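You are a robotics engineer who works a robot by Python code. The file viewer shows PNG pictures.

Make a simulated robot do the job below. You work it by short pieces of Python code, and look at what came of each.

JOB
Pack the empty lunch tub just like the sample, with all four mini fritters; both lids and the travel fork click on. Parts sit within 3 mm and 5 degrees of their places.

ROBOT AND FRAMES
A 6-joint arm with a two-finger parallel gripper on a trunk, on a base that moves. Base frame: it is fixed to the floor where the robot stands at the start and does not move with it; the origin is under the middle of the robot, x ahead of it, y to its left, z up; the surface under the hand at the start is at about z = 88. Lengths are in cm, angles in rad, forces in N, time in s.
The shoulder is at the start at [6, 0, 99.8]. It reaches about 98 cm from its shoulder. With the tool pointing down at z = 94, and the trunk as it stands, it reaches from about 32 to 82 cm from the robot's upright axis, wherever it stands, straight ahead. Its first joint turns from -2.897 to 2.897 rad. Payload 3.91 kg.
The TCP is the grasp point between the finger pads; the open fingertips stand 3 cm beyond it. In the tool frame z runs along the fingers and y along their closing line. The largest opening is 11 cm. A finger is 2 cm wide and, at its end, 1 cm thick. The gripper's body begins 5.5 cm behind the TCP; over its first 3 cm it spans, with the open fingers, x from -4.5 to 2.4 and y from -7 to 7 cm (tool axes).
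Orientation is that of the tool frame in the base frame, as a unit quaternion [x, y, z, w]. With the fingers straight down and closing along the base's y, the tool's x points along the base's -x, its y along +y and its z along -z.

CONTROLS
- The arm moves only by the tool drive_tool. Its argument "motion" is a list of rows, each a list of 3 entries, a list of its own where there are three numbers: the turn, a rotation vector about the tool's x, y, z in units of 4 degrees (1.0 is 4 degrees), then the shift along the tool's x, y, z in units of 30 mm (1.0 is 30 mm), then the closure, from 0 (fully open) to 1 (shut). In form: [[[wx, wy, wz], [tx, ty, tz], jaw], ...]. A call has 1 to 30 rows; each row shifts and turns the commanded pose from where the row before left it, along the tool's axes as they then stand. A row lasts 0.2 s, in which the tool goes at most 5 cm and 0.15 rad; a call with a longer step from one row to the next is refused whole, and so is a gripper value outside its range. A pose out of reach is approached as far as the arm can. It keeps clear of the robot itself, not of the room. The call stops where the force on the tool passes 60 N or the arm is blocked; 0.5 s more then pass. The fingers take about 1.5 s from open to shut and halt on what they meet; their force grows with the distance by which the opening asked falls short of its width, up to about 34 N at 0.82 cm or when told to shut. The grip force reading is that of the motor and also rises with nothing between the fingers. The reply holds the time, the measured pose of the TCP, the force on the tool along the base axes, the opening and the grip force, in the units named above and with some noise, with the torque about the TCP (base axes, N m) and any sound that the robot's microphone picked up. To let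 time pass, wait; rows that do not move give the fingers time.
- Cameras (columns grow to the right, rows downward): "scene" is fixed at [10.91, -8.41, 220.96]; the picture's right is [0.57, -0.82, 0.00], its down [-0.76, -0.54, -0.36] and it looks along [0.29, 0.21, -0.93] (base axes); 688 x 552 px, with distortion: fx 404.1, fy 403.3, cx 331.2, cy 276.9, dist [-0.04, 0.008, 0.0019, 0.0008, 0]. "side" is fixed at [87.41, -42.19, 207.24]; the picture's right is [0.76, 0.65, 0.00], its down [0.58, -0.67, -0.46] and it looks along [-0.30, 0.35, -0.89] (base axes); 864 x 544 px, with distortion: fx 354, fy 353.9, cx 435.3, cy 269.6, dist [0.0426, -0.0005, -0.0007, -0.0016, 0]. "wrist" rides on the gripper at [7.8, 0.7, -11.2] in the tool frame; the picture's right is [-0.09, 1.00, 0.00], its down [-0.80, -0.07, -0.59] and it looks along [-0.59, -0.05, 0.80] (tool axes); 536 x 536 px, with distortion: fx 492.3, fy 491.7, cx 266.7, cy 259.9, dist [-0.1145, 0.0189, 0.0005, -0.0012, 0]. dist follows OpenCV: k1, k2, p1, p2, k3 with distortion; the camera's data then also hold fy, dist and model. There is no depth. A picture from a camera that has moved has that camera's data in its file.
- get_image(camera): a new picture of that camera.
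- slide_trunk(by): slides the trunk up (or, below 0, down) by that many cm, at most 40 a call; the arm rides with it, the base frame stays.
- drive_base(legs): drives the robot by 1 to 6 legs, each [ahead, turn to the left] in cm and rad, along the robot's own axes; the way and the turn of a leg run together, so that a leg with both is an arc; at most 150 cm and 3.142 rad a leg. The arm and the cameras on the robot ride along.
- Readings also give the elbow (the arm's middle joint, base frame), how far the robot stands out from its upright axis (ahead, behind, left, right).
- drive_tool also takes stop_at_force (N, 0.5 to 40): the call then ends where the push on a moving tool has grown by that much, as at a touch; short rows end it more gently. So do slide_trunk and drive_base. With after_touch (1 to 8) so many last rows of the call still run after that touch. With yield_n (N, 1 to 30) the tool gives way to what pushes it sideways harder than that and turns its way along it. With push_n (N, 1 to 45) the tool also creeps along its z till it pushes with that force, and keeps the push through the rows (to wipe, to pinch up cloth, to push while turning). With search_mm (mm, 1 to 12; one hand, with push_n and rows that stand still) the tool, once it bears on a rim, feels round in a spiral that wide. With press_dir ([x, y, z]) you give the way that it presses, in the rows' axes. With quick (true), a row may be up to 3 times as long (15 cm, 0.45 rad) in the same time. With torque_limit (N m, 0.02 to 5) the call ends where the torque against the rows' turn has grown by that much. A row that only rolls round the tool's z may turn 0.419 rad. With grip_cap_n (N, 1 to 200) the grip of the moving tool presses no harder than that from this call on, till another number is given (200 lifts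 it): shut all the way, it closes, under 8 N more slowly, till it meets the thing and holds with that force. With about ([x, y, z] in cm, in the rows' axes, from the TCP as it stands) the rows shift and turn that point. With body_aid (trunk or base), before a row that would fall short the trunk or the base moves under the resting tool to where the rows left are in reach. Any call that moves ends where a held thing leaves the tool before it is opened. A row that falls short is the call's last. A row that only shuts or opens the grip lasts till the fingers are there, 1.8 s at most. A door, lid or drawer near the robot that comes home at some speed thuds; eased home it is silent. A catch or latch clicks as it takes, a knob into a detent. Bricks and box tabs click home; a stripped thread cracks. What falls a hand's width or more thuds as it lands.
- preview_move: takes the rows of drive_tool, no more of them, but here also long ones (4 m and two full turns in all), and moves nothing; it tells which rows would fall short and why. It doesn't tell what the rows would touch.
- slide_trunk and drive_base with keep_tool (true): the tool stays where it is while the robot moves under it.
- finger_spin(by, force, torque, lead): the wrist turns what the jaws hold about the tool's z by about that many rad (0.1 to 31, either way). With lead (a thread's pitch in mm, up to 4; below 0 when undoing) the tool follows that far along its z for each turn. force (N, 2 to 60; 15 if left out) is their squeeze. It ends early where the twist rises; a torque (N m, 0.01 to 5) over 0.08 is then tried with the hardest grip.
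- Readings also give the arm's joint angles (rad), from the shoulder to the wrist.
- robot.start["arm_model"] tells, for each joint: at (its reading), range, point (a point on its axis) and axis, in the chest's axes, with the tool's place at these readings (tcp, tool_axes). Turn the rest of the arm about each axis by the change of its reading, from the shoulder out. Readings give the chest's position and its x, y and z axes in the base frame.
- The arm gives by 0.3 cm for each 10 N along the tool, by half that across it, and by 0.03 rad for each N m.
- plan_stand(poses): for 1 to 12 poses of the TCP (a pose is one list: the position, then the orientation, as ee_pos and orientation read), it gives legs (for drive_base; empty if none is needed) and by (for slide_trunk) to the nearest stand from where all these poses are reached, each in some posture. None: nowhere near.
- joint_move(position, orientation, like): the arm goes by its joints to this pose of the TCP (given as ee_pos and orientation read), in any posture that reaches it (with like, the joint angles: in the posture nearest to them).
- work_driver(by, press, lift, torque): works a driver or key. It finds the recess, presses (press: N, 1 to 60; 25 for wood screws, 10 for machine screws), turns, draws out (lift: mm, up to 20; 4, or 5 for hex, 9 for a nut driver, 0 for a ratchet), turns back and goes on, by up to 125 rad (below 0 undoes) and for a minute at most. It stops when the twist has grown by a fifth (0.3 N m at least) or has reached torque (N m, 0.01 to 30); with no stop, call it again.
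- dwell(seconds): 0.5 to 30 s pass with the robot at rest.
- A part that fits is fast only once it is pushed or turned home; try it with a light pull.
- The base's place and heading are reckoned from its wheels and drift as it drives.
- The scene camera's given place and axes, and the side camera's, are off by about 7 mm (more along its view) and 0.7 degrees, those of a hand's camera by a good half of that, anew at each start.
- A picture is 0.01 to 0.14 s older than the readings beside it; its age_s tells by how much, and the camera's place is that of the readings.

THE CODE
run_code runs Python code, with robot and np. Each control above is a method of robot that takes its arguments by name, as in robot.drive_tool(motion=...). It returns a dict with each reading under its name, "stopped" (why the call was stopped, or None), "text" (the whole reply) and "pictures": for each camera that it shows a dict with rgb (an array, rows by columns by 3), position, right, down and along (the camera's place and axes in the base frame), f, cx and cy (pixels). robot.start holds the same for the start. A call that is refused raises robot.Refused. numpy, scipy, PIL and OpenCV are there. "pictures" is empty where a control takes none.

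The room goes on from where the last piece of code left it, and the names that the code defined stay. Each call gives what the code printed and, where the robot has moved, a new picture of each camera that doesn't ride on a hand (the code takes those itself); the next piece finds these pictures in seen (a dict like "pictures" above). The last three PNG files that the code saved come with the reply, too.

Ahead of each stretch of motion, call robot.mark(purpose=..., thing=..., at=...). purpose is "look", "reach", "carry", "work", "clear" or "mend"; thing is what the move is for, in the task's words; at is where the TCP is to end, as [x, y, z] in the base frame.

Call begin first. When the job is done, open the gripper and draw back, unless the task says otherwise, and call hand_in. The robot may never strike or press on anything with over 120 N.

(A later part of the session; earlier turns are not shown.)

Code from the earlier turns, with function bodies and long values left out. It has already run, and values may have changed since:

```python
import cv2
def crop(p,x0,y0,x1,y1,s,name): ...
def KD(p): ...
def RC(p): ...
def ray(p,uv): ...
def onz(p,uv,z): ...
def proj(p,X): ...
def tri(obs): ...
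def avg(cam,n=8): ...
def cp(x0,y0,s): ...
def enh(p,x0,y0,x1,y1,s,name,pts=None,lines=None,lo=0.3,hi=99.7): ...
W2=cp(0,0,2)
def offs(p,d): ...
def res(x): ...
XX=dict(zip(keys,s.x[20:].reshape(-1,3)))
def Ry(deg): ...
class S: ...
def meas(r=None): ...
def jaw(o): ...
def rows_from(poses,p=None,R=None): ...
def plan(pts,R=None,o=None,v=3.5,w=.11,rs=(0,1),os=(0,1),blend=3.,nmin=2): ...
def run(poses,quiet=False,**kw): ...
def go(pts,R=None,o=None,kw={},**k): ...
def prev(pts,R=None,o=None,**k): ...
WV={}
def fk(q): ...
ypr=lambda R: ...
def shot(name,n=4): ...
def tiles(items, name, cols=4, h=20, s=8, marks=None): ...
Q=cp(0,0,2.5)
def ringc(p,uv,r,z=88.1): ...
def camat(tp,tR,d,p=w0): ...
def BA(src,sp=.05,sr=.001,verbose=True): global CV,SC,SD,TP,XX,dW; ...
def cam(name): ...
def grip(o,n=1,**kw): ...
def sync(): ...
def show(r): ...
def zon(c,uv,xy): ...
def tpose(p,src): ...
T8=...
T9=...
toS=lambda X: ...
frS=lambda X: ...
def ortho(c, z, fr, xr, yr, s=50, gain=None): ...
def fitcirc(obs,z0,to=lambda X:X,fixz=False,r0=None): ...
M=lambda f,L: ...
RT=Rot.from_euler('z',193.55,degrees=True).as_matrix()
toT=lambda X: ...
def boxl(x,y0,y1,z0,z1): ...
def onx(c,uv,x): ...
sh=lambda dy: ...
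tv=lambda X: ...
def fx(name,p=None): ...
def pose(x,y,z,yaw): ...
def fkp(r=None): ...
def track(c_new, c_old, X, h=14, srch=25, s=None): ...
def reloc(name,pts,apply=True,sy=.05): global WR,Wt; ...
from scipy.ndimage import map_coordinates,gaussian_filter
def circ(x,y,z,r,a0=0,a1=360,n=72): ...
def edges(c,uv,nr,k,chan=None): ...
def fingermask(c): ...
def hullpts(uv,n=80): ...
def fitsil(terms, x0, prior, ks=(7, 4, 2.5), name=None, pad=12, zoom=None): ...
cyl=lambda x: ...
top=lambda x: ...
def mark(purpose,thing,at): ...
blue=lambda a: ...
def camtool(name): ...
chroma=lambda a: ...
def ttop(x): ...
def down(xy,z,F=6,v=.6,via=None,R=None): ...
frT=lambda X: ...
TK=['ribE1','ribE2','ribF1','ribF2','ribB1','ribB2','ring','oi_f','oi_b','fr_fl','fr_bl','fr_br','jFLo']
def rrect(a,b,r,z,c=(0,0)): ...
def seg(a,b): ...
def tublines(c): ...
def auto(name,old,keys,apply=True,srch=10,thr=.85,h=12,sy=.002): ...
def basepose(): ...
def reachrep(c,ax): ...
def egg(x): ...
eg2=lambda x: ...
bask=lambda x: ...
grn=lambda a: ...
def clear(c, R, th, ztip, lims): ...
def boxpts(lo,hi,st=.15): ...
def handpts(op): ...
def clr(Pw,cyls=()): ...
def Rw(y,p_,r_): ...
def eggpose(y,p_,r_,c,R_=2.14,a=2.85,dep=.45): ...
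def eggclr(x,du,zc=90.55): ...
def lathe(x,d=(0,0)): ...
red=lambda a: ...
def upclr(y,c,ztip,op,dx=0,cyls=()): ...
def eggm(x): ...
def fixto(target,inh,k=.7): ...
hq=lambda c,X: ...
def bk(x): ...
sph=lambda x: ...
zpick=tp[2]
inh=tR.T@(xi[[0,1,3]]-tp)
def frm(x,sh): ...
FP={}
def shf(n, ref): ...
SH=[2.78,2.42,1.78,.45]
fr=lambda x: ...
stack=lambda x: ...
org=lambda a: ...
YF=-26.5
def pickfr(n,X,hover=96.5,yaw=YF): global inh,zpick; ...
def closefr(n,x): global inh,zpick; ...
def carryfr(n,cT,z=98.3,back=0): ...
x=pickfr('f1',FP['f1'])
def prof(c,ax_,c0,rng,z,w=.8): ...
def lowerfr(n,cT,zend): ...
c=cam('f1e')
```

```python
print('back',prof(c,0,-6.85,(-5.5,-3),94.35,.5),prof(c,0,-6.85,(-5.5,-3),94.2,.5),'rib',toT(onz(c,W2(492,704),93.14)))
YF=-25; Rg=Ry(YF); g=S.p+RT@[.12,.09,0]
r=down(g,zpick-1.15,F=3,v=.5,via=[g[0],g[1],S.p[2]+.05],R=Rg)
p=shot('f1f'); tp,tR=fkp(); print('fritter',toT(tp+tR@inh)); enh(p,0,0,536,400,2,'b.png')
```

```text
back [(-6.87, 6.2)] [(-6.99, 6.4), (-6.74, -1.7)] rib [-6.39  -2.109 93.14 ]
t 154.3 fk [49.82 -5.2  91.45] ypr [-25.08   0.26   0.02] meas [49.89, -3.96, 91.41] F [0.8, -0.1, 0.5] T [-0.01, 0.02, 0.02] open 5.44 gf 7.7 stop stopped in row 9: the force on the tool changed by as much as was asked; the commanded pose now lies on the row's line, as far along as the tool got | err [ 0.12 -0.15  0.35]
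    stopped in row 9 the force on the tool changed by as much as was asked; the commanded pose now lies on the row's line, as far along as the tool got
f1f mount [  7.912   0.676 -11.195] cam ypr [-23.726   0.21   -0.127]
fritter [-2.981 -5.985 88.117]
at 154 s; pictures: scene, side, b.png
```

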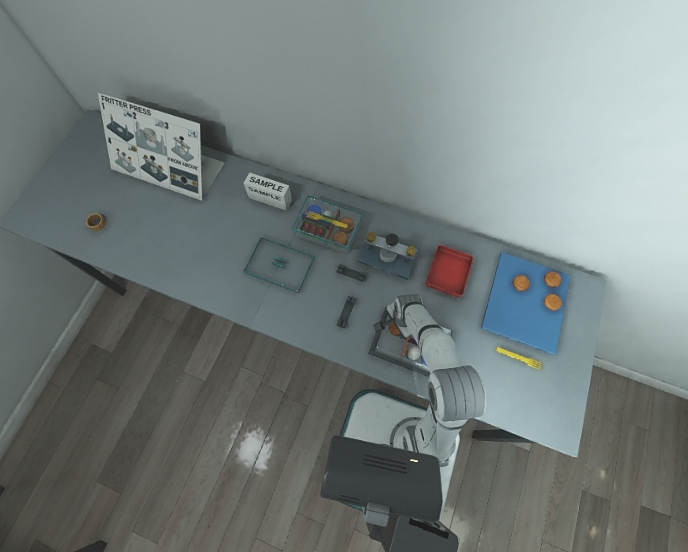

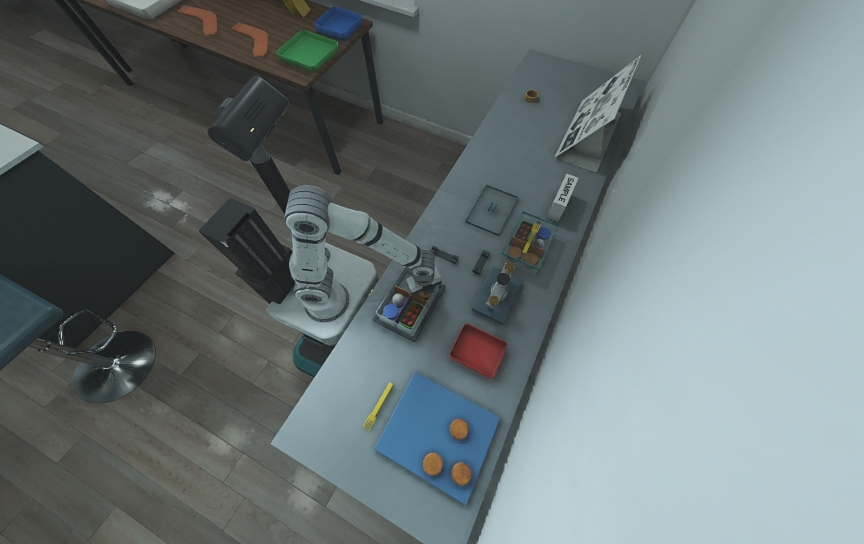

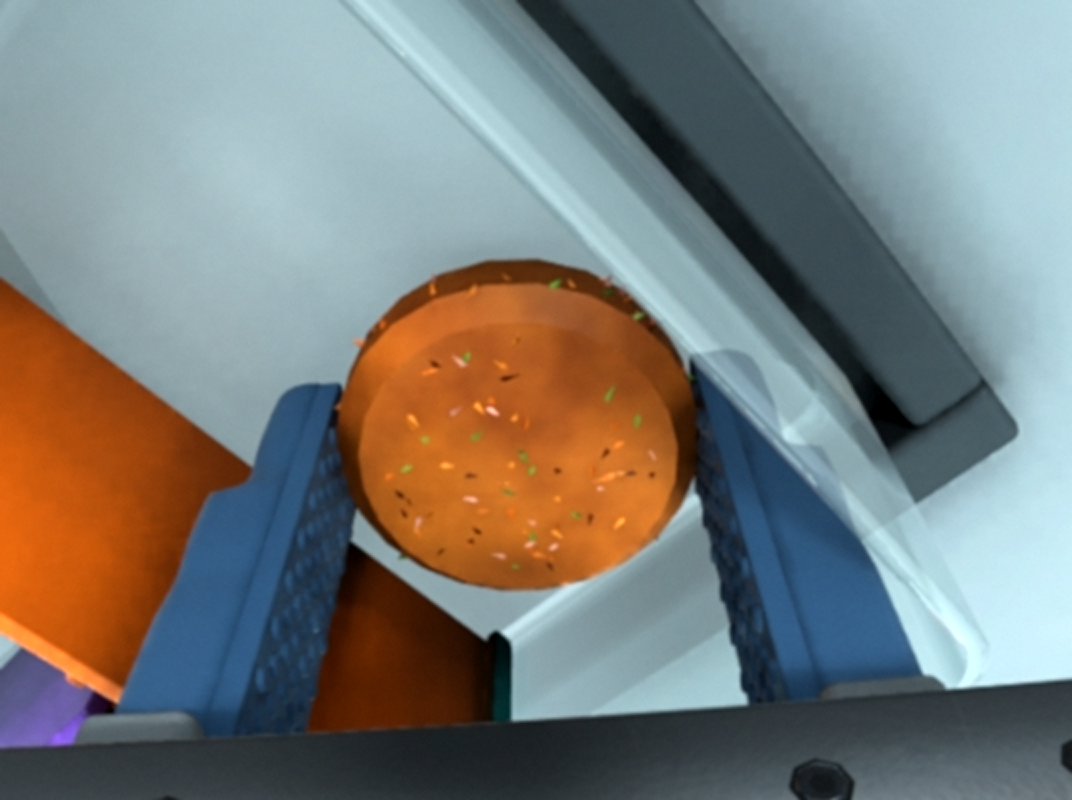

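```python
q=S.p+RT@[-.13,-.03,.08]
r=run([(q,S.R,0)]*2); tp,tR=fkp(); print('fritter',toT(tp+tR@inh))
mark('clear','mini fritter',S.p+[0,0,7])
r=grip(5.76,2)
q=S.p+RT@[.08,0,0]
r=go([q+[0,0,.3],q+[0,0,7.5]],v=1.3,blend=.2)
p=shot('f1g'); c=cam('f1g'); enh(p,0,0,536,400,2.5,'b.png',pts=[proj(c,XX[k]) for k in TK+['pi_e','pi_o','fr_fr']])
```

```text
t 154.7 fk [49.87 -5.15 91.52] ypr [-25.08   0.26   0.02] meas [50.04, -3.73, 91.52] F [-0.5, 0.0, -1.0] T [-0.01, -0.04, 0.0] open 5.44 gf 7.3 stop None | err [ 0.05 -0.15  0.04]
fritter [-3.041 -6.026 88.185]
t 155.3 fk [49.9  -5.12 91.53] ypr [-25.19   0.21   0.13] meas [50.03, -3.72, 91.5] F [-0.5, 0.5, 0.1] T [0.05, -0.04, -0.06] open 5.67 gf 0.0 stop None | err [ 0.08 -0.13  0.05]
    mean force [-0.3, -0.05, 0.08]
t 157.2 fk [49.82 -5.07 98.92] ypr [-25.06   0.23   0.01] meas [49.92, -3.65, 98.86] F [-0.1, 0.6, 0.1] T [0.0, 0.02, 0.0] open 5.73 gf 0.0 stop None | err [ 0.08 -0.06 -0.05]
f1g mount [  7.752   0.637 -11.095] cam ypr [-23.72    0.279   0.003]
at 157 s; pictures: scene, side, b.png
```

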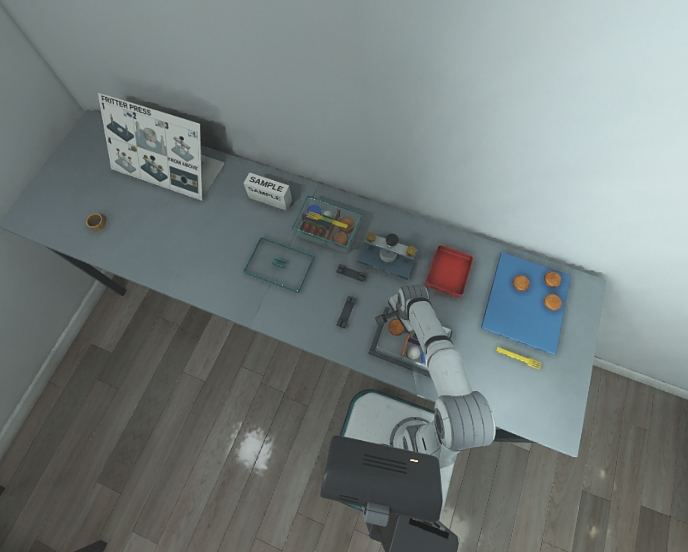

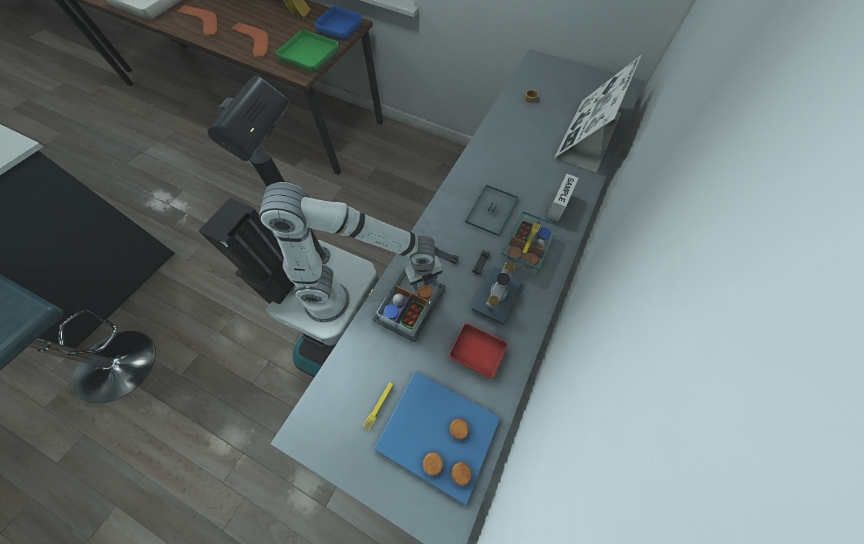

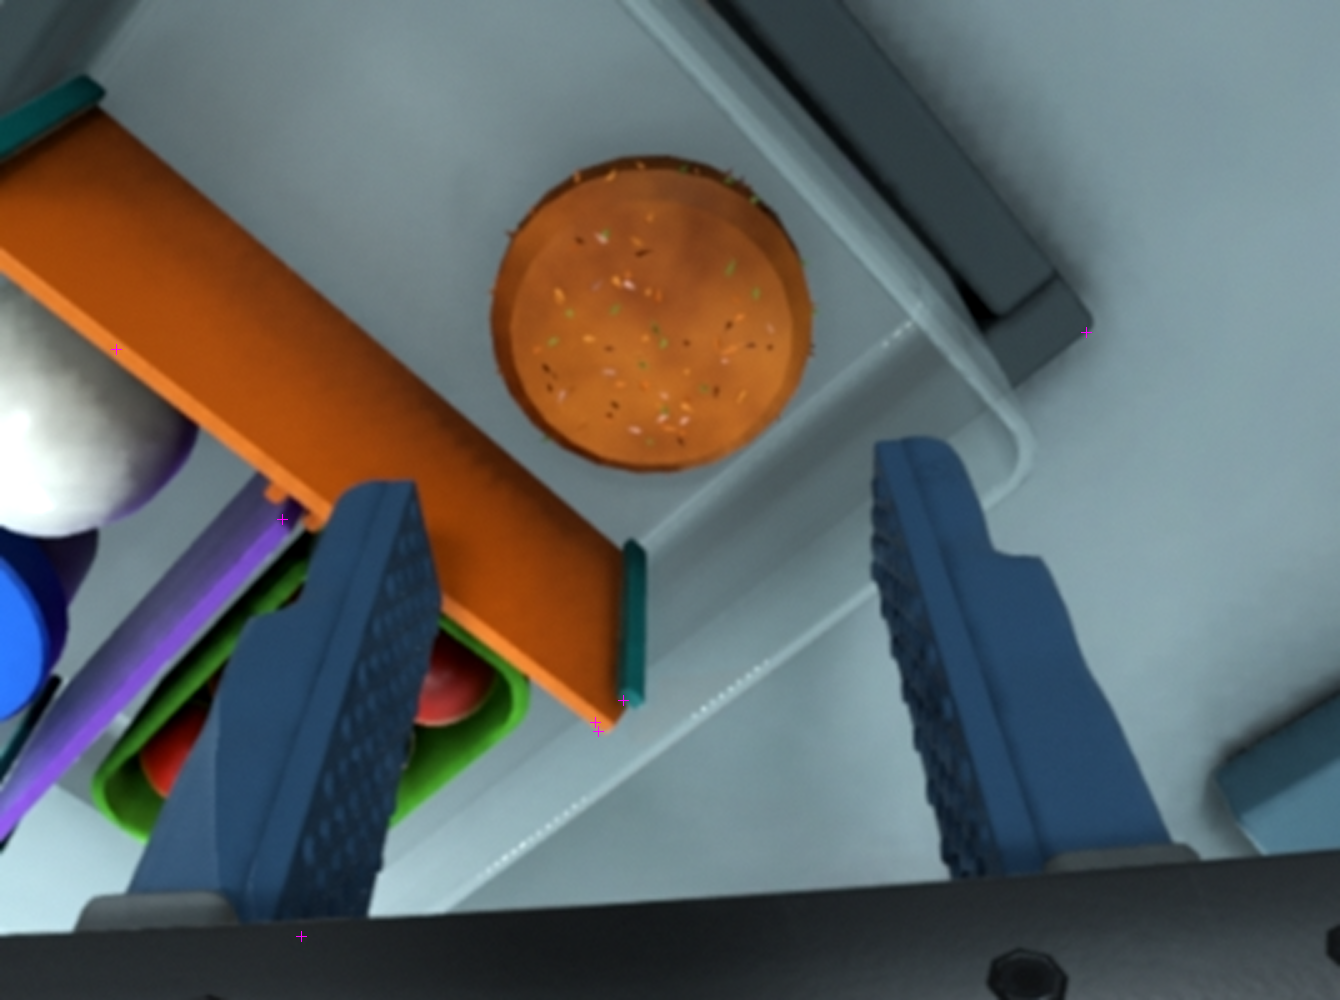

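```python
x=fitsil([(c,fr,None,None)],frT([-3.1,-6.05,88.12]),lambda x:[(x[2]-88.12)/.05],ks=(5,3,2)); print(toT(x))
print('end',prof(c,1,-10.15,(-3,1),94.35,.5),'back',prof(c,0,-6.85,(-5.5,-1),94.35,.5),'orange',prof(c,1,-1.78,(1,4),93.76),'rib',toT(onz(c,Q(632,698),93.14)),toT(onz(c,Q(608,729),93.76)),'rib feet',toT(onz(c,Q(632,538),88.12)),toT(onz(c,Q(105,92),88.12)))
print('sample ribs',toS(onz(CV['s2'],T9(518,832),93.18)),toS(onz(CV['s2'],T9(432,835),93.18)),toS(onz(CV['s1'],T8(98,762),93.18)),toS(onz(CV['s1'],T8(522,765),93.18)))
```

```text
fit [49.781 -5.042 88.066] med px 0.20238325178797822 n [80]
[-3.004 -6.14  88.066]
end [(-10.59, 5.5), (-10.35, 5.0), (-10.23, 2.8), (-10.14, -8.0), (-9.72, -4.1)] back [(-6.96, 5.8), (-6.73, -3.6)] orange [(-2.01, 9.5), (-1.71, -12.1)] rib [-6.498 -2.311 93.14 ] [-6.348 -1.9   93.76 ] rib feet [-6.317 -2.375 88.12 ] [ 6.217 -2.206 88.12 ]
sample ribs [ 6.427 -1.447 93.18 ] [ 6.473 -2.167 93.18 ] [ 6.443 -2.122 93.18 ] [-6.444 -2.134 93.18 ]
at 157 s; pictures: none, as the robot has not moved
```

```python
reloc('f1g',[(frT([-6.44,-2.15,93.14]),Q(632,698)),(frT([-6.27,-2.22,88.12]),Q(632,538)),(frT([6.27,-2.07,88.12]),Q(105,92))],sy=.0005)
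def closefr(n,x,dx=0):
    global inh,zpick
    q=S.p+S.R@[inh[0]-dx,inh[1]*.7,0]
    r=run([(q,S.R,6.4),(q,S.R,0),(q,S.R,0)],grip_cap_n=8)
    p=shot(n+'c'); x=fitsil([(cam(n+'c'),fr,None,None)],x,lambda x:[(x[2]-88.9)/.1],ks=(4,2))
    tp,tR=fkp(); inh=tR.T@(x-tp); zpick=tp[2]; print('in hand',inh); return 5.1<r['opening']<5.7
def pickfr(n,X,hover=96.5,dx=0):
    global inh,zpick
    mark('reach','mini fritter',[X[0],X[1],92.2]); off=-Ry(YF)@[dx,0,0]
    go([[.5*(X[0]+S.p[0]),.5*(X[1]+S.p[1]),100],np.array([X[0],X[1],hover])+off],Ry(YF),o=7.2,v=4.2,w=.13,blend=12)
    p=shot(n+'a'); x=fitsil([(cam(n+'a'),fr,None,None)],[X[0],X[1],88.9],lambda x:[(x[2]-88.9)/.05],ks=(9,4,2))
    g=fixto(x,np.zeros(3),1)+off; g[2]=92.35
    go([g+[0,0,2.5],g],v=1.5,blend=1)
    p=shot(n+'b'); x=fitsil([(cam(n+'b'),fr,None,None)],x,lambda x:[(x[2]-88.9)/.1],ks=(6,3,2),name='a.png')
    tp,tR=fkp(); inh=tR.T@(x-tp); print('in hand',inh); return x
x=pickfr('f2',FP['f2'],dx=.25)
if abs(inh[:2]-[.25,0]).max()<.4 and 3.05<inh[2]<3.8 and closefr('f2',x,.25): carryfr('f2',(2.95,-6.12))
```

```text
reloc d [-0.019 -0.159  0.001] deg [ 0.007 -0.008 -0.004] res [[-0.2, 0.1], [0.0, 0.1], [0.2, -0.2]]
t 160.3 fk [ 87.98 -32.34  96.25] ypr [-25.04   0.44  -0.08] meas [88.84, -29.95, 96.31] F [-0.1, -0.1, 0.6] T [0.01, -0.01, 0.01] open 7.24 gf 0.1 stop None | err [ 0.15 -0.12 -0.25]
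f2a mount [  7.968   0.602 -11.049] cam ypr [-23.628   0.362  -0.084]
fit [ 87.463 -32.26   88.924] med px 0.2238230250227744 n [79]
t 161.5 fk [ 87.7  -32.47  92.2 ] ypr [-25.16   0.33  -0.03] meas [88.57, -30.02, 92.1] F [-0.3, 0.1, 0.6] T [-0.02, -0.01, -0.03] open 7.24 gf 0.3 stop None | err [ 0.16 -0.22 -0.15]
f2b mount [  7.793   0.658 -11.28 ] cam ypr [-23.662   0.244  -0.125]
fit [ 87.507 -32.314  88.926] med px 0.22594891003646467 n [79]
in hand [0.223 0.063 3.275]
t 163.8 fk [ 87.78 -32.47  92.21] ypr [-25.16   0.33  -0.04] meas [88.62, -30.03, 92.14] F [-0.2, 0.1, -0.1] T [0.0, -0.02, 0.0] open 5.45 gf 8.2 stop None | err [ 0.19 -0.25 -0.14]
    mean force [-0.15, -0.03, 0.18]
f2c mount [  7.793   0.658 -11.28 ] cam ypr [-23.638   0.271  -0.139]
fit [ 87.554 -32.369  88.909] med px 0.22564944597833403 n [58]
in hand [ 0.224 -0.006  3.3  ]
t 168.1 fk [44.32 -6.59 98.24] ypr [-25.06   0.    -0.02] meas [44.58, -5.24, 98.23] F [-0.3, -0.3, -0.5] T [0.04, -0.02, 0.0] open 5.41 gf 8.5 stop None | err [ 0.12 -0.04 -0.06]
f2d mount [  8.072   0.518 -11.029] cam ypr [-23.771   0.054  -0.207]
at 168 s; pictures: scene, side, a.png, b.png
```

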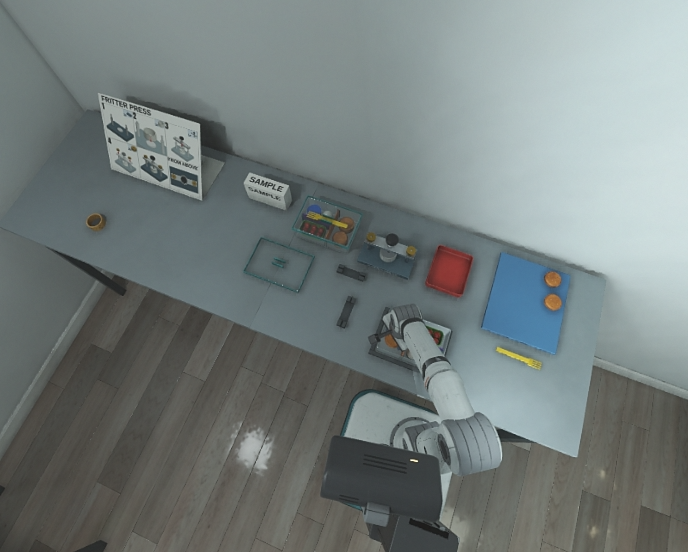

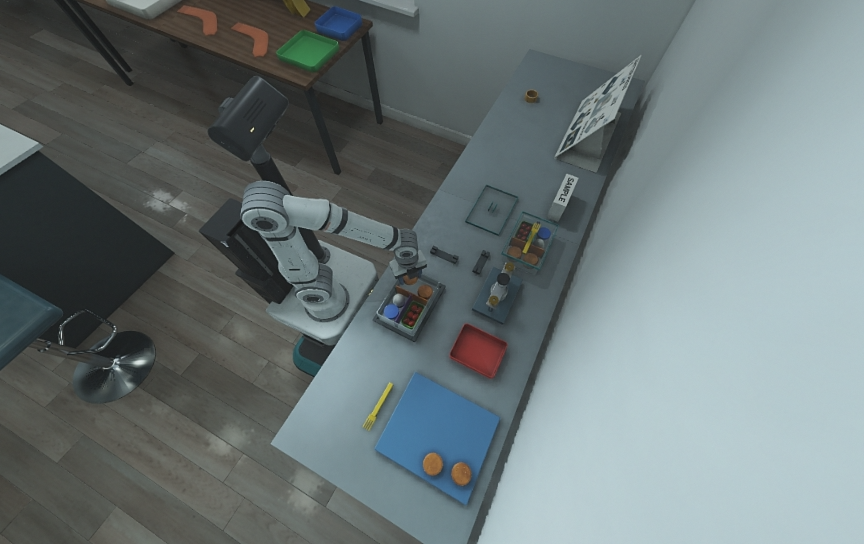

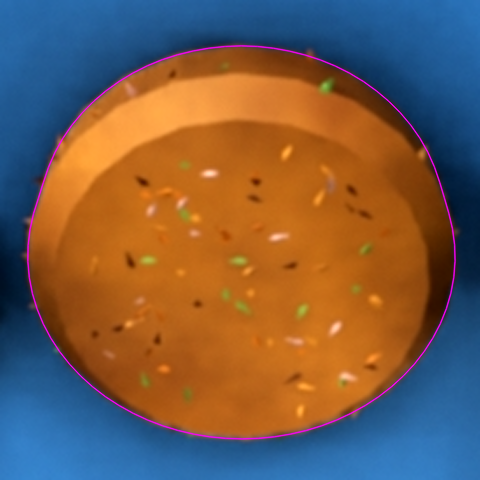

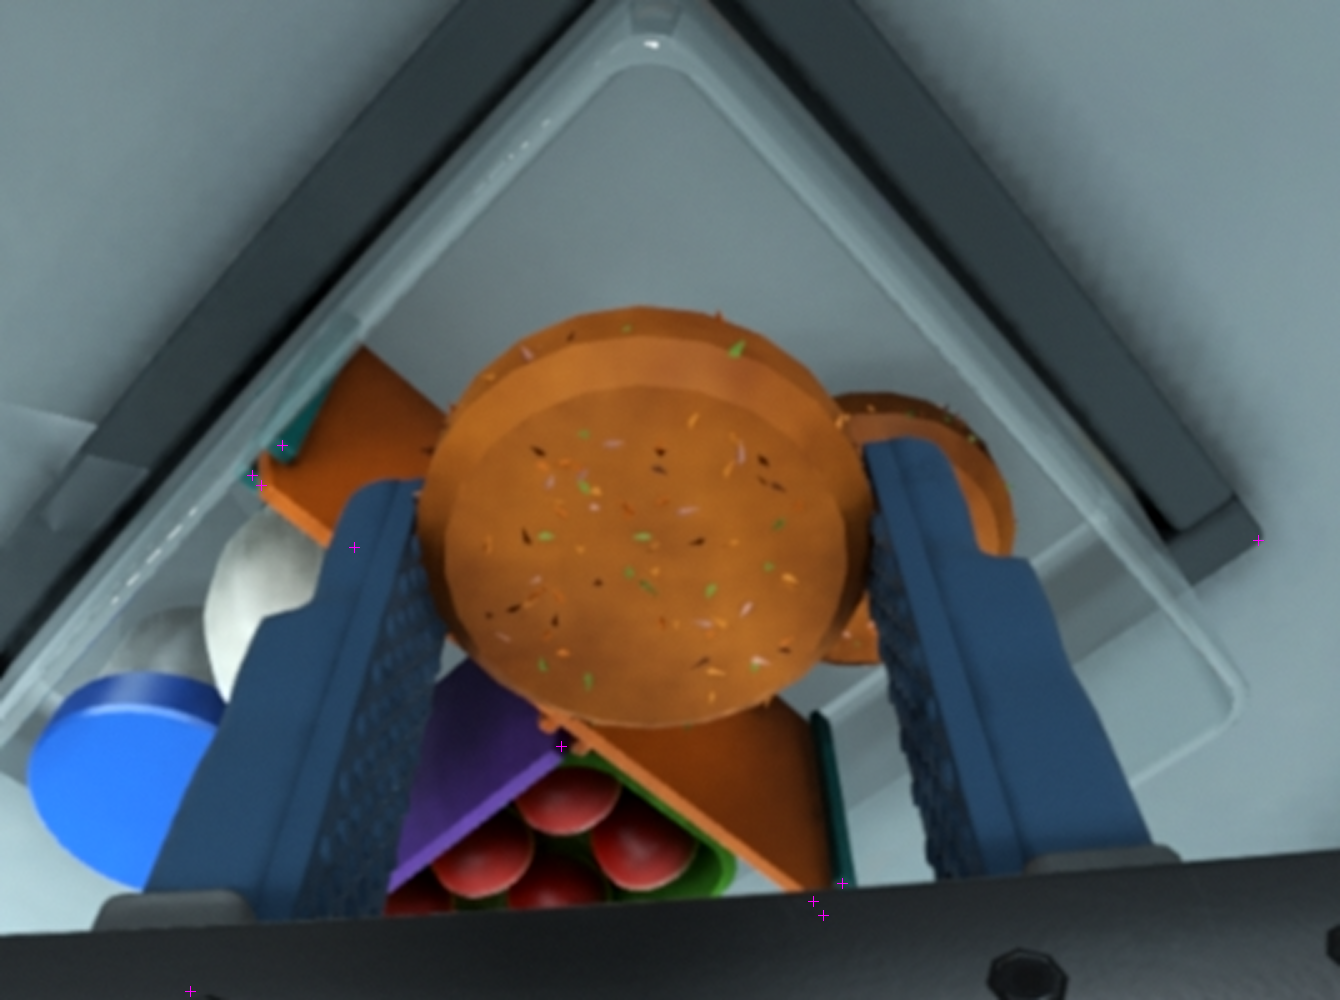

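```python
c=cam('f2d'); CV['f2d']=c
print('end',prof(c,1,-10.1,(0,5),94.35,.4),'front',prof(c,0,6.8,(-8,-4),94.35,.4),'orange',prof(c,1,-1.78,(5.2,6),93.76,.5),prof(c,1,-1.78,(-4,-1),93.76,.5))
def notheld(n):
    tp,tR=fkp(WV[n]['r']); h=cv2.convexHull(proj(cam(n),fr(tp+tR@inh)).astype(np.float32))
    return lambda q,nr:np.array([cv2.pointPolygonTest(h,(float(a),float(b)),True)<-5 for a,b in q])
x=fitsil([(c,fr,notheld('f2d'),None)],frT([-2.95,-6,88.12]),lambda x:[(x[2]-88.12)/.02],ks=(4,2)); print('f1',toT(x))
tp,tR=fkp(); print('hand',toT(tp),'cmd',toT(S.p))
```

```text
end [(-10.3, 3.2), (-10.22, 3.7), (-10.1, 2.1), (-10.01, -7.7), (-9.93, 2.0)] front [(6.8, 8.2), (6.93, -4.4), (7.05, -3.4)] orange [(-1.89, 9.0), (-1.6, -4.2)] [(-1.93, 9.7), (-1.63, -11.3), (-1.45, -7.5)]
fit [49.804 -5.113 88.115] med px 0.19560055832533862 n [25]
f1 [-3.01  -6.065 88.115]
hand [ 2.666 -5.914 98.241] cmd [ 2.771 -5.985 98.3  ]
at 168 s; pictures: none, as the robot has not moved
```

```python
g=S.p+RT@[.05,.0,0]
r=down(g,zpick-1.15,F=3,v=.6)
p=shot('f2e'); tp,tR=fkp(); print('fritter',toT(tp+tR@inh),'hand',toT(tp)); enh(p,0,0,536,400,2,'b.png'); c=cam('f2e')
print('end',prof(c,1,-10.1,(3.5,5.5),94.35,.4),'front',prof(c,0,6.8,(-8.5,-6.5),94.35,.4))
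x=fitsil([(c,fr,notheld('f2e'),None)],frT([-3,-6,88.12]),lambda x:[(x[2]-88.12)/.02],ks=(4,2)); print('f1',toT(x))
```

```text
t 170.8 fk [44.21 -6.71 94.03] ypr [-25.17   0.09  -0.3 ] meas [44.46, -5.31, 94.19] F [0.3, -0.6, 0.6] T [-0.07, 0.05, 0.0] open 5.44 gf 9.2 stop stopped in row 10: the force on the tool changed by as much as was asked; the commanded pose now lies on the row's line, as far along as the tool got | err [ 0.06 -0.15  2.97]
    stopped in row 10 the force on the tool changed by as much as was asked; the commanded pose now lies on the row's line, as far along as the tool got
f2e mount [  7.96    0.576 -11.024] cam ypr [-23.607   0.012  -0.216]
fritter [ 2.996 -5.949 90.727] hand [ 2.802 -5.823 94.027]
end [(-10.46, 8.6), (-10.37, 4.1), (-10.15, 5.3), (-10.02, 3.6), (-9.92, -13.8)] front [(6.42, 5.9), (6.83, 13.3), (6.98, -6.2)]
fit [49.711 -5.188 88.116] med px 0.12335864389756068 n [16]
f1 [-2.902 -6.014 88.116]
at 171 s; pictures: scene, side, b.png
```

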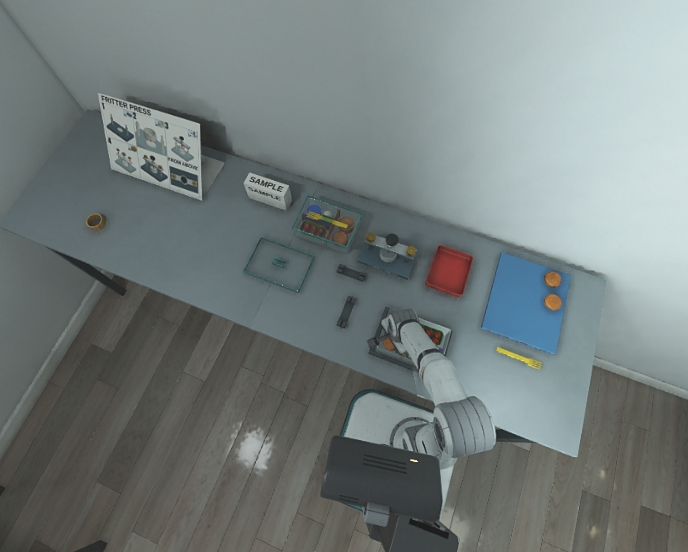

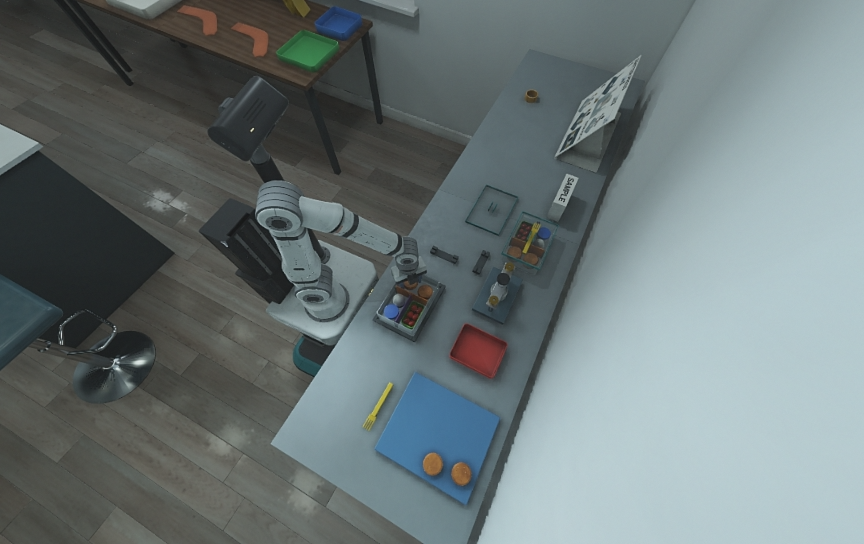

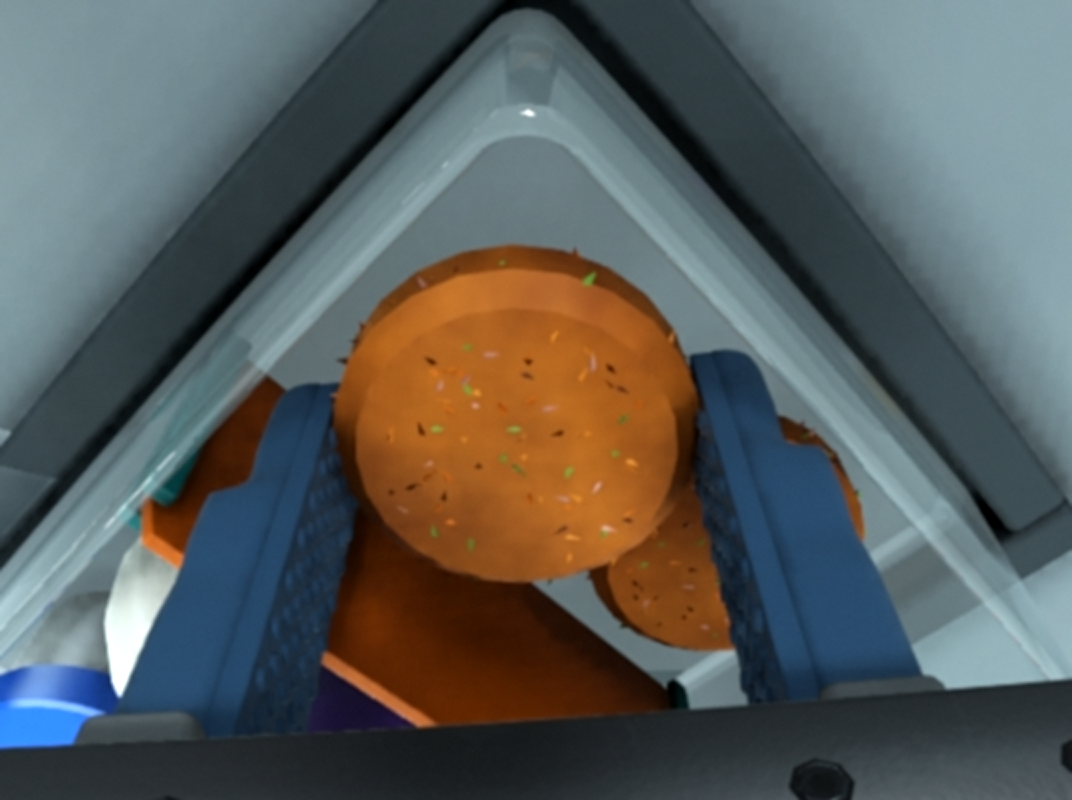

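```python
YF=-28.7; g=S.p+RT@[-.03,-.07,0]
r=down(g,zpick-1.15,F=3,v=.45,via=[g[0],g[1],S.p[2]+.15],R=Ry(YF))
p=shot('f2f'); tp,tR=fkp(); print('fritter',toT(tp+tR@inh),'hand',toT(tp)); enh(p,0,0,536,400,2,'b.png'); c=cam('f2f')
print('end',prof(c,1,-10.1,(4,5.8),94.35,.4),'front',prof(c,0,6.8,(-9,-7),94.35,.4))
x=fitsil([(c,fr,notheld('f2f'),None)],frT([-3,-6,88.12]),lambda x:[(x[2]-88.12)/.02],ks=(4,2)); print('f1',toT(x))
```

```text
t 171.9 fk [44.38 -6.54 94.09] ypr [-26.14   0.04  -0.14] meas [44.61, -5.29, 94.09] F [0.4, -0.1, -0.9] T [0.01, -0.01, 0.02] open 5.43 gf 8.7 stop stopped in row 3: the force on the tool changed by as much as was asked; the commanded pose now lies on the row's line, as far along as the tool got | err [ 0.21 -0.06  3.03]
    stopped in row 3 the force on the tool changed by as much as was asked; the commanded pose now lies on the row's line, as far along as the tool got
f2f mount [  7.837   0.672 -11.09 ] cam ypr [-24.754   0.008  -0.202]
fritter [ 2.785 -6.081 90.791] hand [ 2.601 -5.947 94.091]
end [(-10.19, 4.8), (-10.06, 3.8), (-9.97, -12.8)] front [(6.78, 13.6), (6.93, -5.2), (7.12, -3.4)]
fit [49.802 -5.128 88.116] med px 0.16846361159809575 n [18]
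f1 [-3.004 -6.051 88.116]
at 172 s; pictures: scene, side, b.png
```

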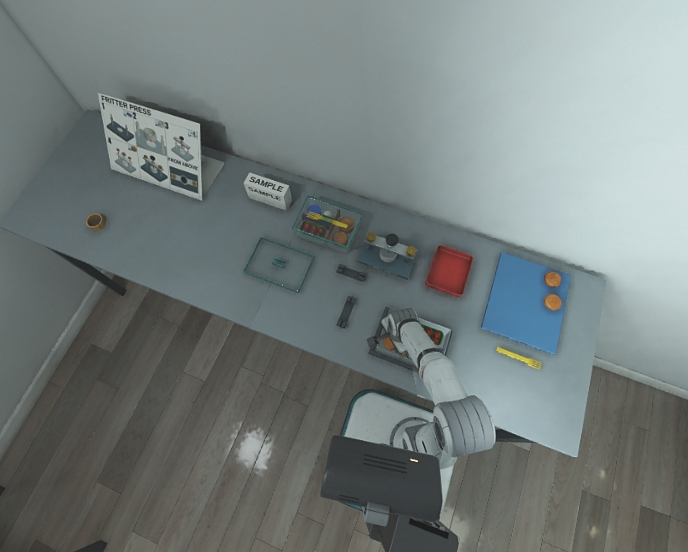

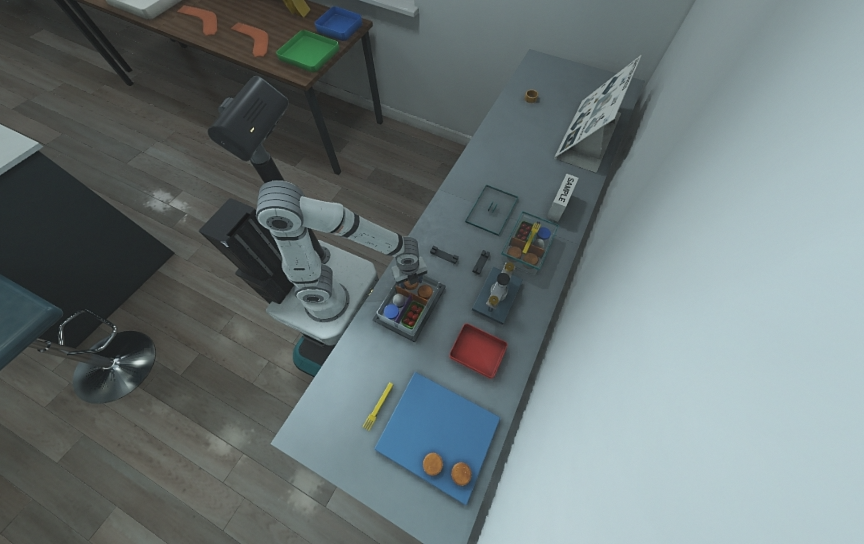

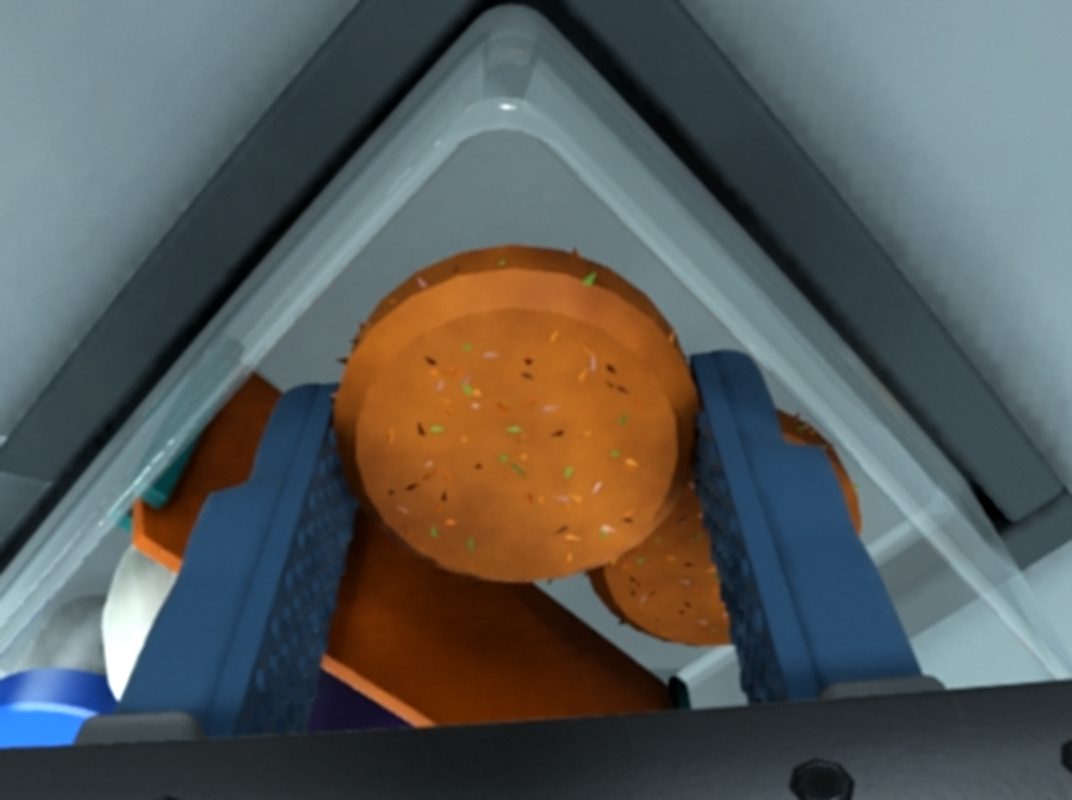

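```python
print('orange',prof(c,1,-1.78,(.6,1.6),93.76,.5),prof(c,1,-1.78,(5.6,6.1),93.76,.5))
S.R=Ry(-26.15); YF=-29.5
q=S.p+RT@[.08,0,.2]; r=run([(q,Ry(YF),0)]*2); tp,tR=fkp(); print('hand',toT(tp))
r=down(q,zpick-1.15,F=3,v=.45)
p=shot('f2g'); tp,tR=fkp(); print('fritter',toT(tp+tR@inh),'hand',toT(tp)); enh(p,0,0,536,400,2,'b.png'); c=cam('f2g')
print('end',prof(c,1,-10.1,(4,5.8),94.35,.4),'front',prof(c,0,6.8,(-9,-7),94.35,.4))
x=fitsil([(c,fr,notheld('f2g'),None)],frT([-3,-6,88.12]),lambda x:[(x[2]-88.12)/.02],ks=(4,2)); print('f1',toT(x))
```

```text
orange [(-1.9, 11.9), (-1.6, -17.0)] [(-1.88, 13.0), (-1.61, 3.5)]
t 172.4 fk [44.21 -6.72 94.22] ypr [-30.27   0.07  -0.35] meas [44.44, -5.33, 94.26] F [-0.4, -0.5, 0.5] T [0.02, 0.01, -0.02] open 5.43 gf 8.5 stop None | err [ 0.12 -0.22 -0.02]
hand [ 2.808 -5.813 94.223]
t 174.8 fk [44.19 -6.7  91.37] ypr [-30.21   0.04  -0.19] meas [44.38, -5.3, 91.36] F [-0.2, -0.3, -0.1] T [0.05, -0.01, -0.03] open 5.43 gf 8.7 stop stopped in row 9: the force on the tool changed by as much as was asked; the commanded pose now lies on the row's line, as far along as the tool got | err [ 0.1  -0.2   0.31]
    stopped in row 9 the force on the tool changed by as much as was asked; the commanded pose now lies on the row's line, as far along as the tool got
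f2g mount [  7.841   0.666 -11.195] cam ypr [-28.743  -0.034  -0.164]
fritter [ 2.998 -5.985 88.068] hand [ 2.823 -5.84  91.368]
end [(-10.22, -5.4), (-10.16, 4.1), (-10.02, 5.5), (-9.97, -8.5), (-9.88, -13.8)] front [(6.77, 17.7), (6.87, 11.2), (6.96, -7.5)]
fit [49.773 -5.199 88.092] med px 0.2986893352409936 n [26]
f1 [-2.959 -5.989 88.092]
at 175 s; pictures: scene, side, b.png
```

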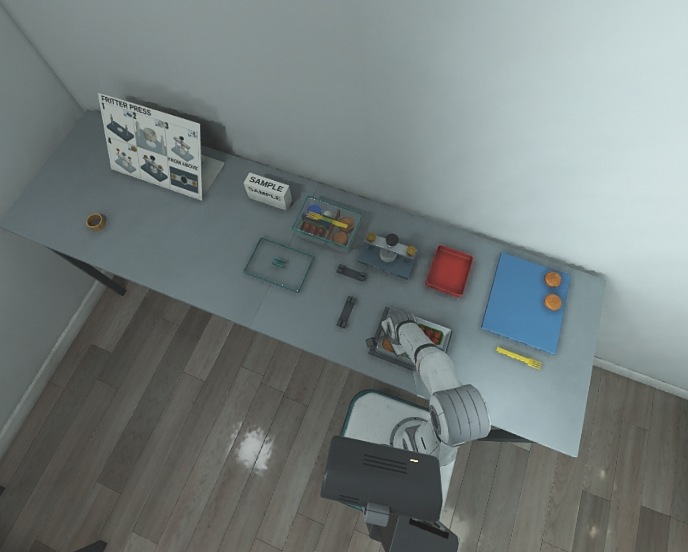

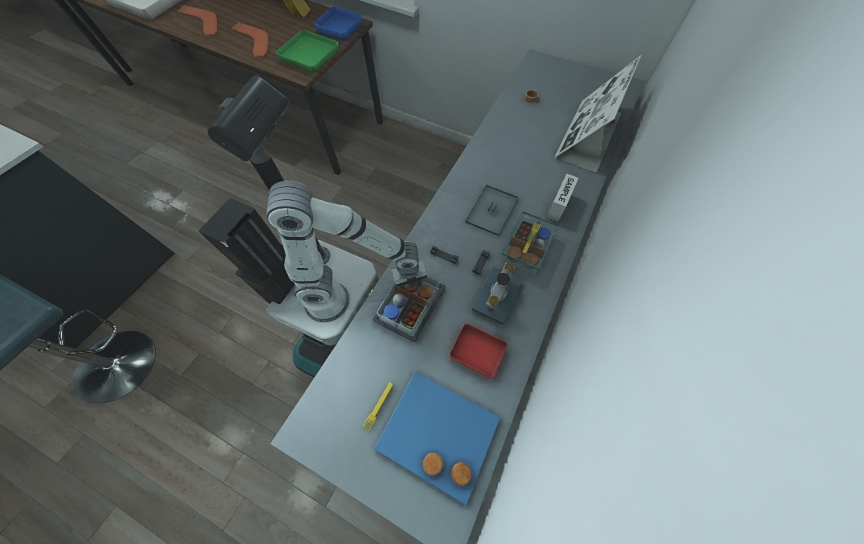

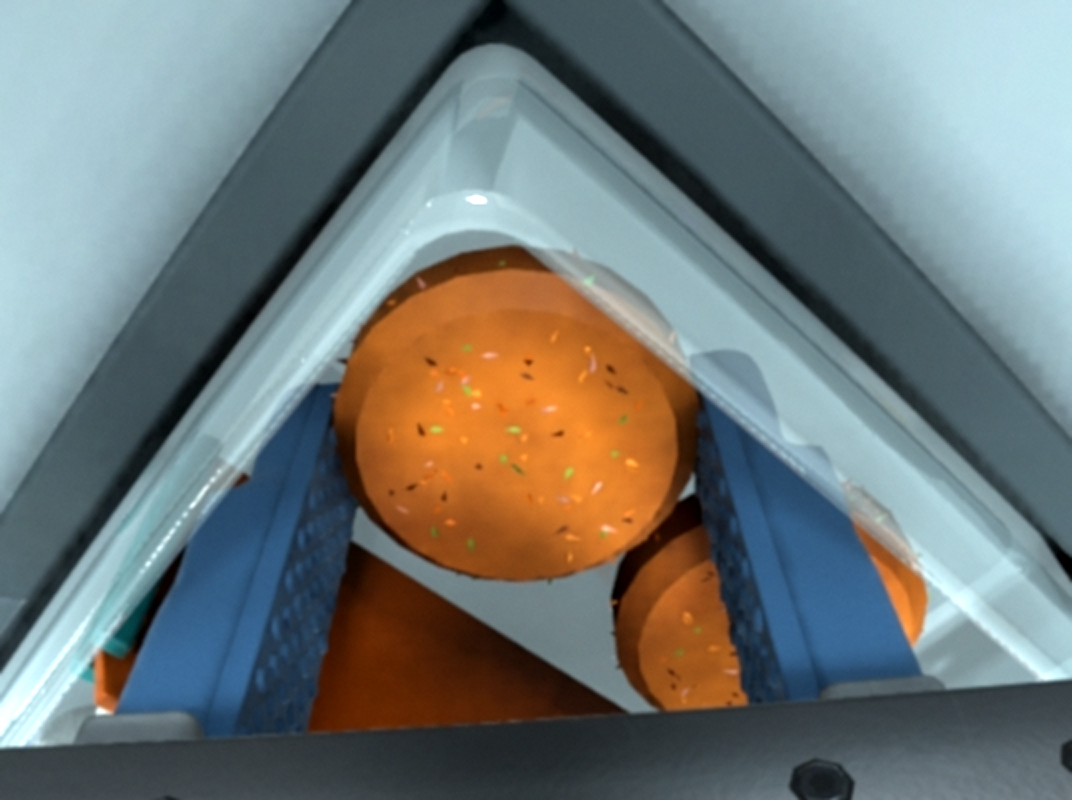

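```python
S.R=Ry(-30.2); mark('work','mini fritter',S.p+RT@[-.62,0,0])
r=go([S.p+RT@[-.62,0,.1]],v=.25)
def rep(n):
    p=shot(n); tp,tR=fkp(); print('fritter',toT(tp+tR@inh),'hand',toT(tp)); enh(p,0,0,536,400,2,'b.png'); c=cam(n)
    print('end',prof(c,1,-10.1,(4,5.8),94.35,.4),'front',prof(c,0,6.8,(-9,-7),94.35,.4))
    x=fitsil([(c,fr,notheld(n),None)],frT([-3.1,-6,88.12]),lambda x:[(x[2]-88.12)/.02],ks=(5,2)); print('f1',toT(x))
rep('f2h')
```

```text
t 176.0 fk [44.81 -6.5  91.51] ypr [-30.15   0.06  -0.25] meas [45.04, -5.16, 91.41] F [0.5, -0.1, -0.2] T [-0.04, -0.01, 0.01] open 5.43 gf 8.6 stop None | err [ 0.12 -0.15  0.09]
f2h mount [  7.92    0.618 -11.25 ] cam ypr [-28.828   0.103  -0.287]
fritter [ 2.352 -6.026 88.208] hand [ 2.173 -5.884 91.508]
end [(-10.22, -5.1), (-10.15, 4.0), (-10.01, 5.1), (-9.96, -9.0), (-9.87, -12.0)] front [(6.78, 11.9), (6.84, 8.5), (6.95, -9.9), (7.05, -6.7), (7.15, -13.6)]
fit [50.01  -5.167 88.121] med px 0.1916590458094234 n [23]
f1 [-3.197 -5.965 88.121]
at 176 s; pictures: scene, side, b.png
```

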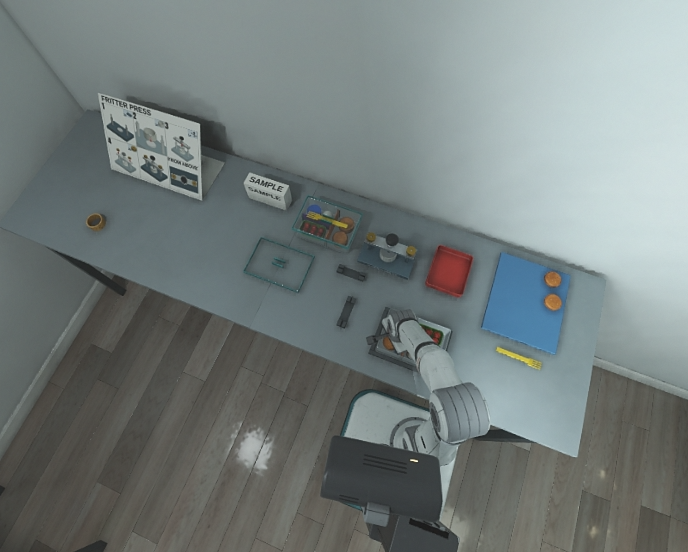

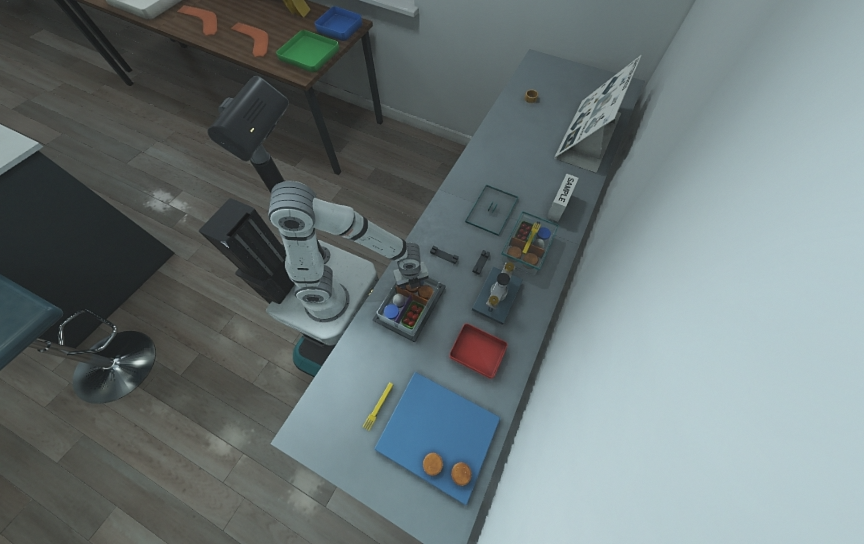

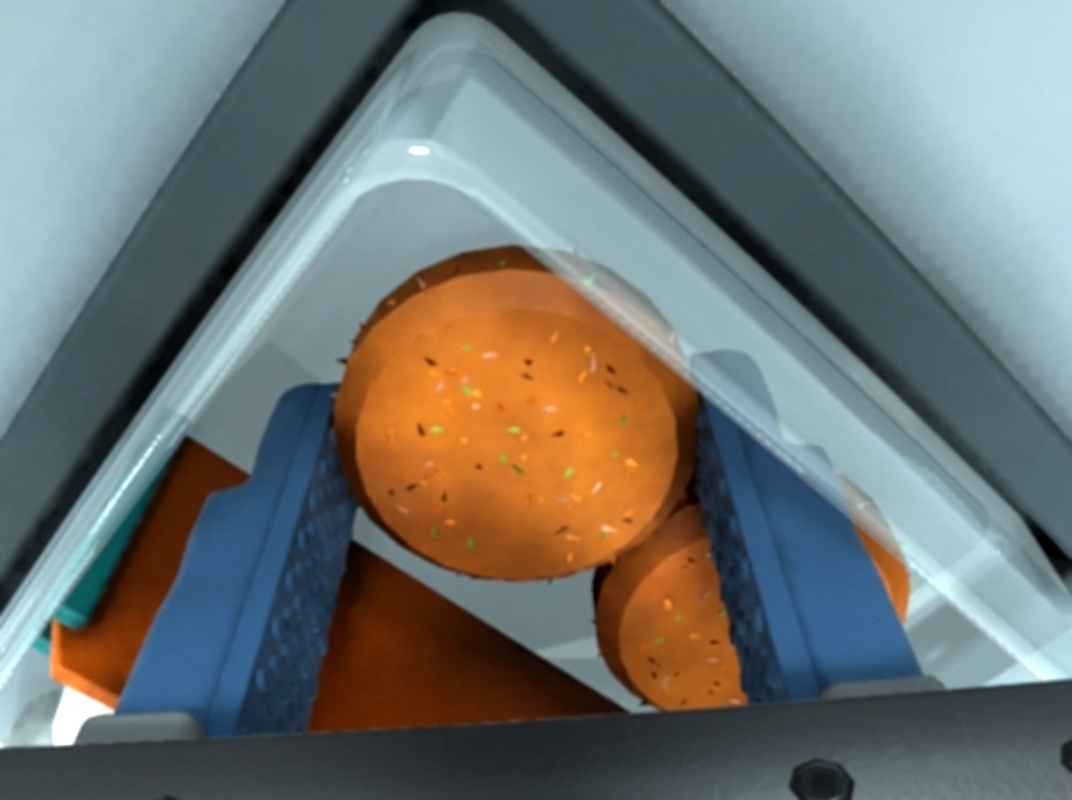

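```python
mark('carry','mini fritter',S.p+RT@[.82,0,0])
r=go([S.p+RT@[.82,0,-.08]],Ry(-27.7),v=.35)
rep('f2i')
```

```text
t 176.9 fk [44.1  -6.65 91.44] ypr [-28.    -0.03  -0.2 ] meas [44.24, -5.33, 91.49] F [-0.4, -0.4, -0.2] T [0.0, -0.01, -0.04] open 5.43 gf 8.9 stop None | err [ 0.2  -0.1   0.11]
f2i mount [  8.003   0.567 -11.04 ] cam ypr [-26.551  -0.031  -0.211]
fritter [ 3.077 -6.047 88.144] hand [ 2.899 -5.912 91.445]
end [(-10.04, 5.2), (-9.99, -7.7), (-9.9, -15.2)] front [(6.71, 12.5), (6.81, 10.8), (6.91, -7.6)]
fit [50.076 -5.144 88.12 ] med px 0.19171766226969567 n [28]
f1 [-3.267 -5.971 88.12 ]
at 177 s; pictures: scene, side, b.png
```

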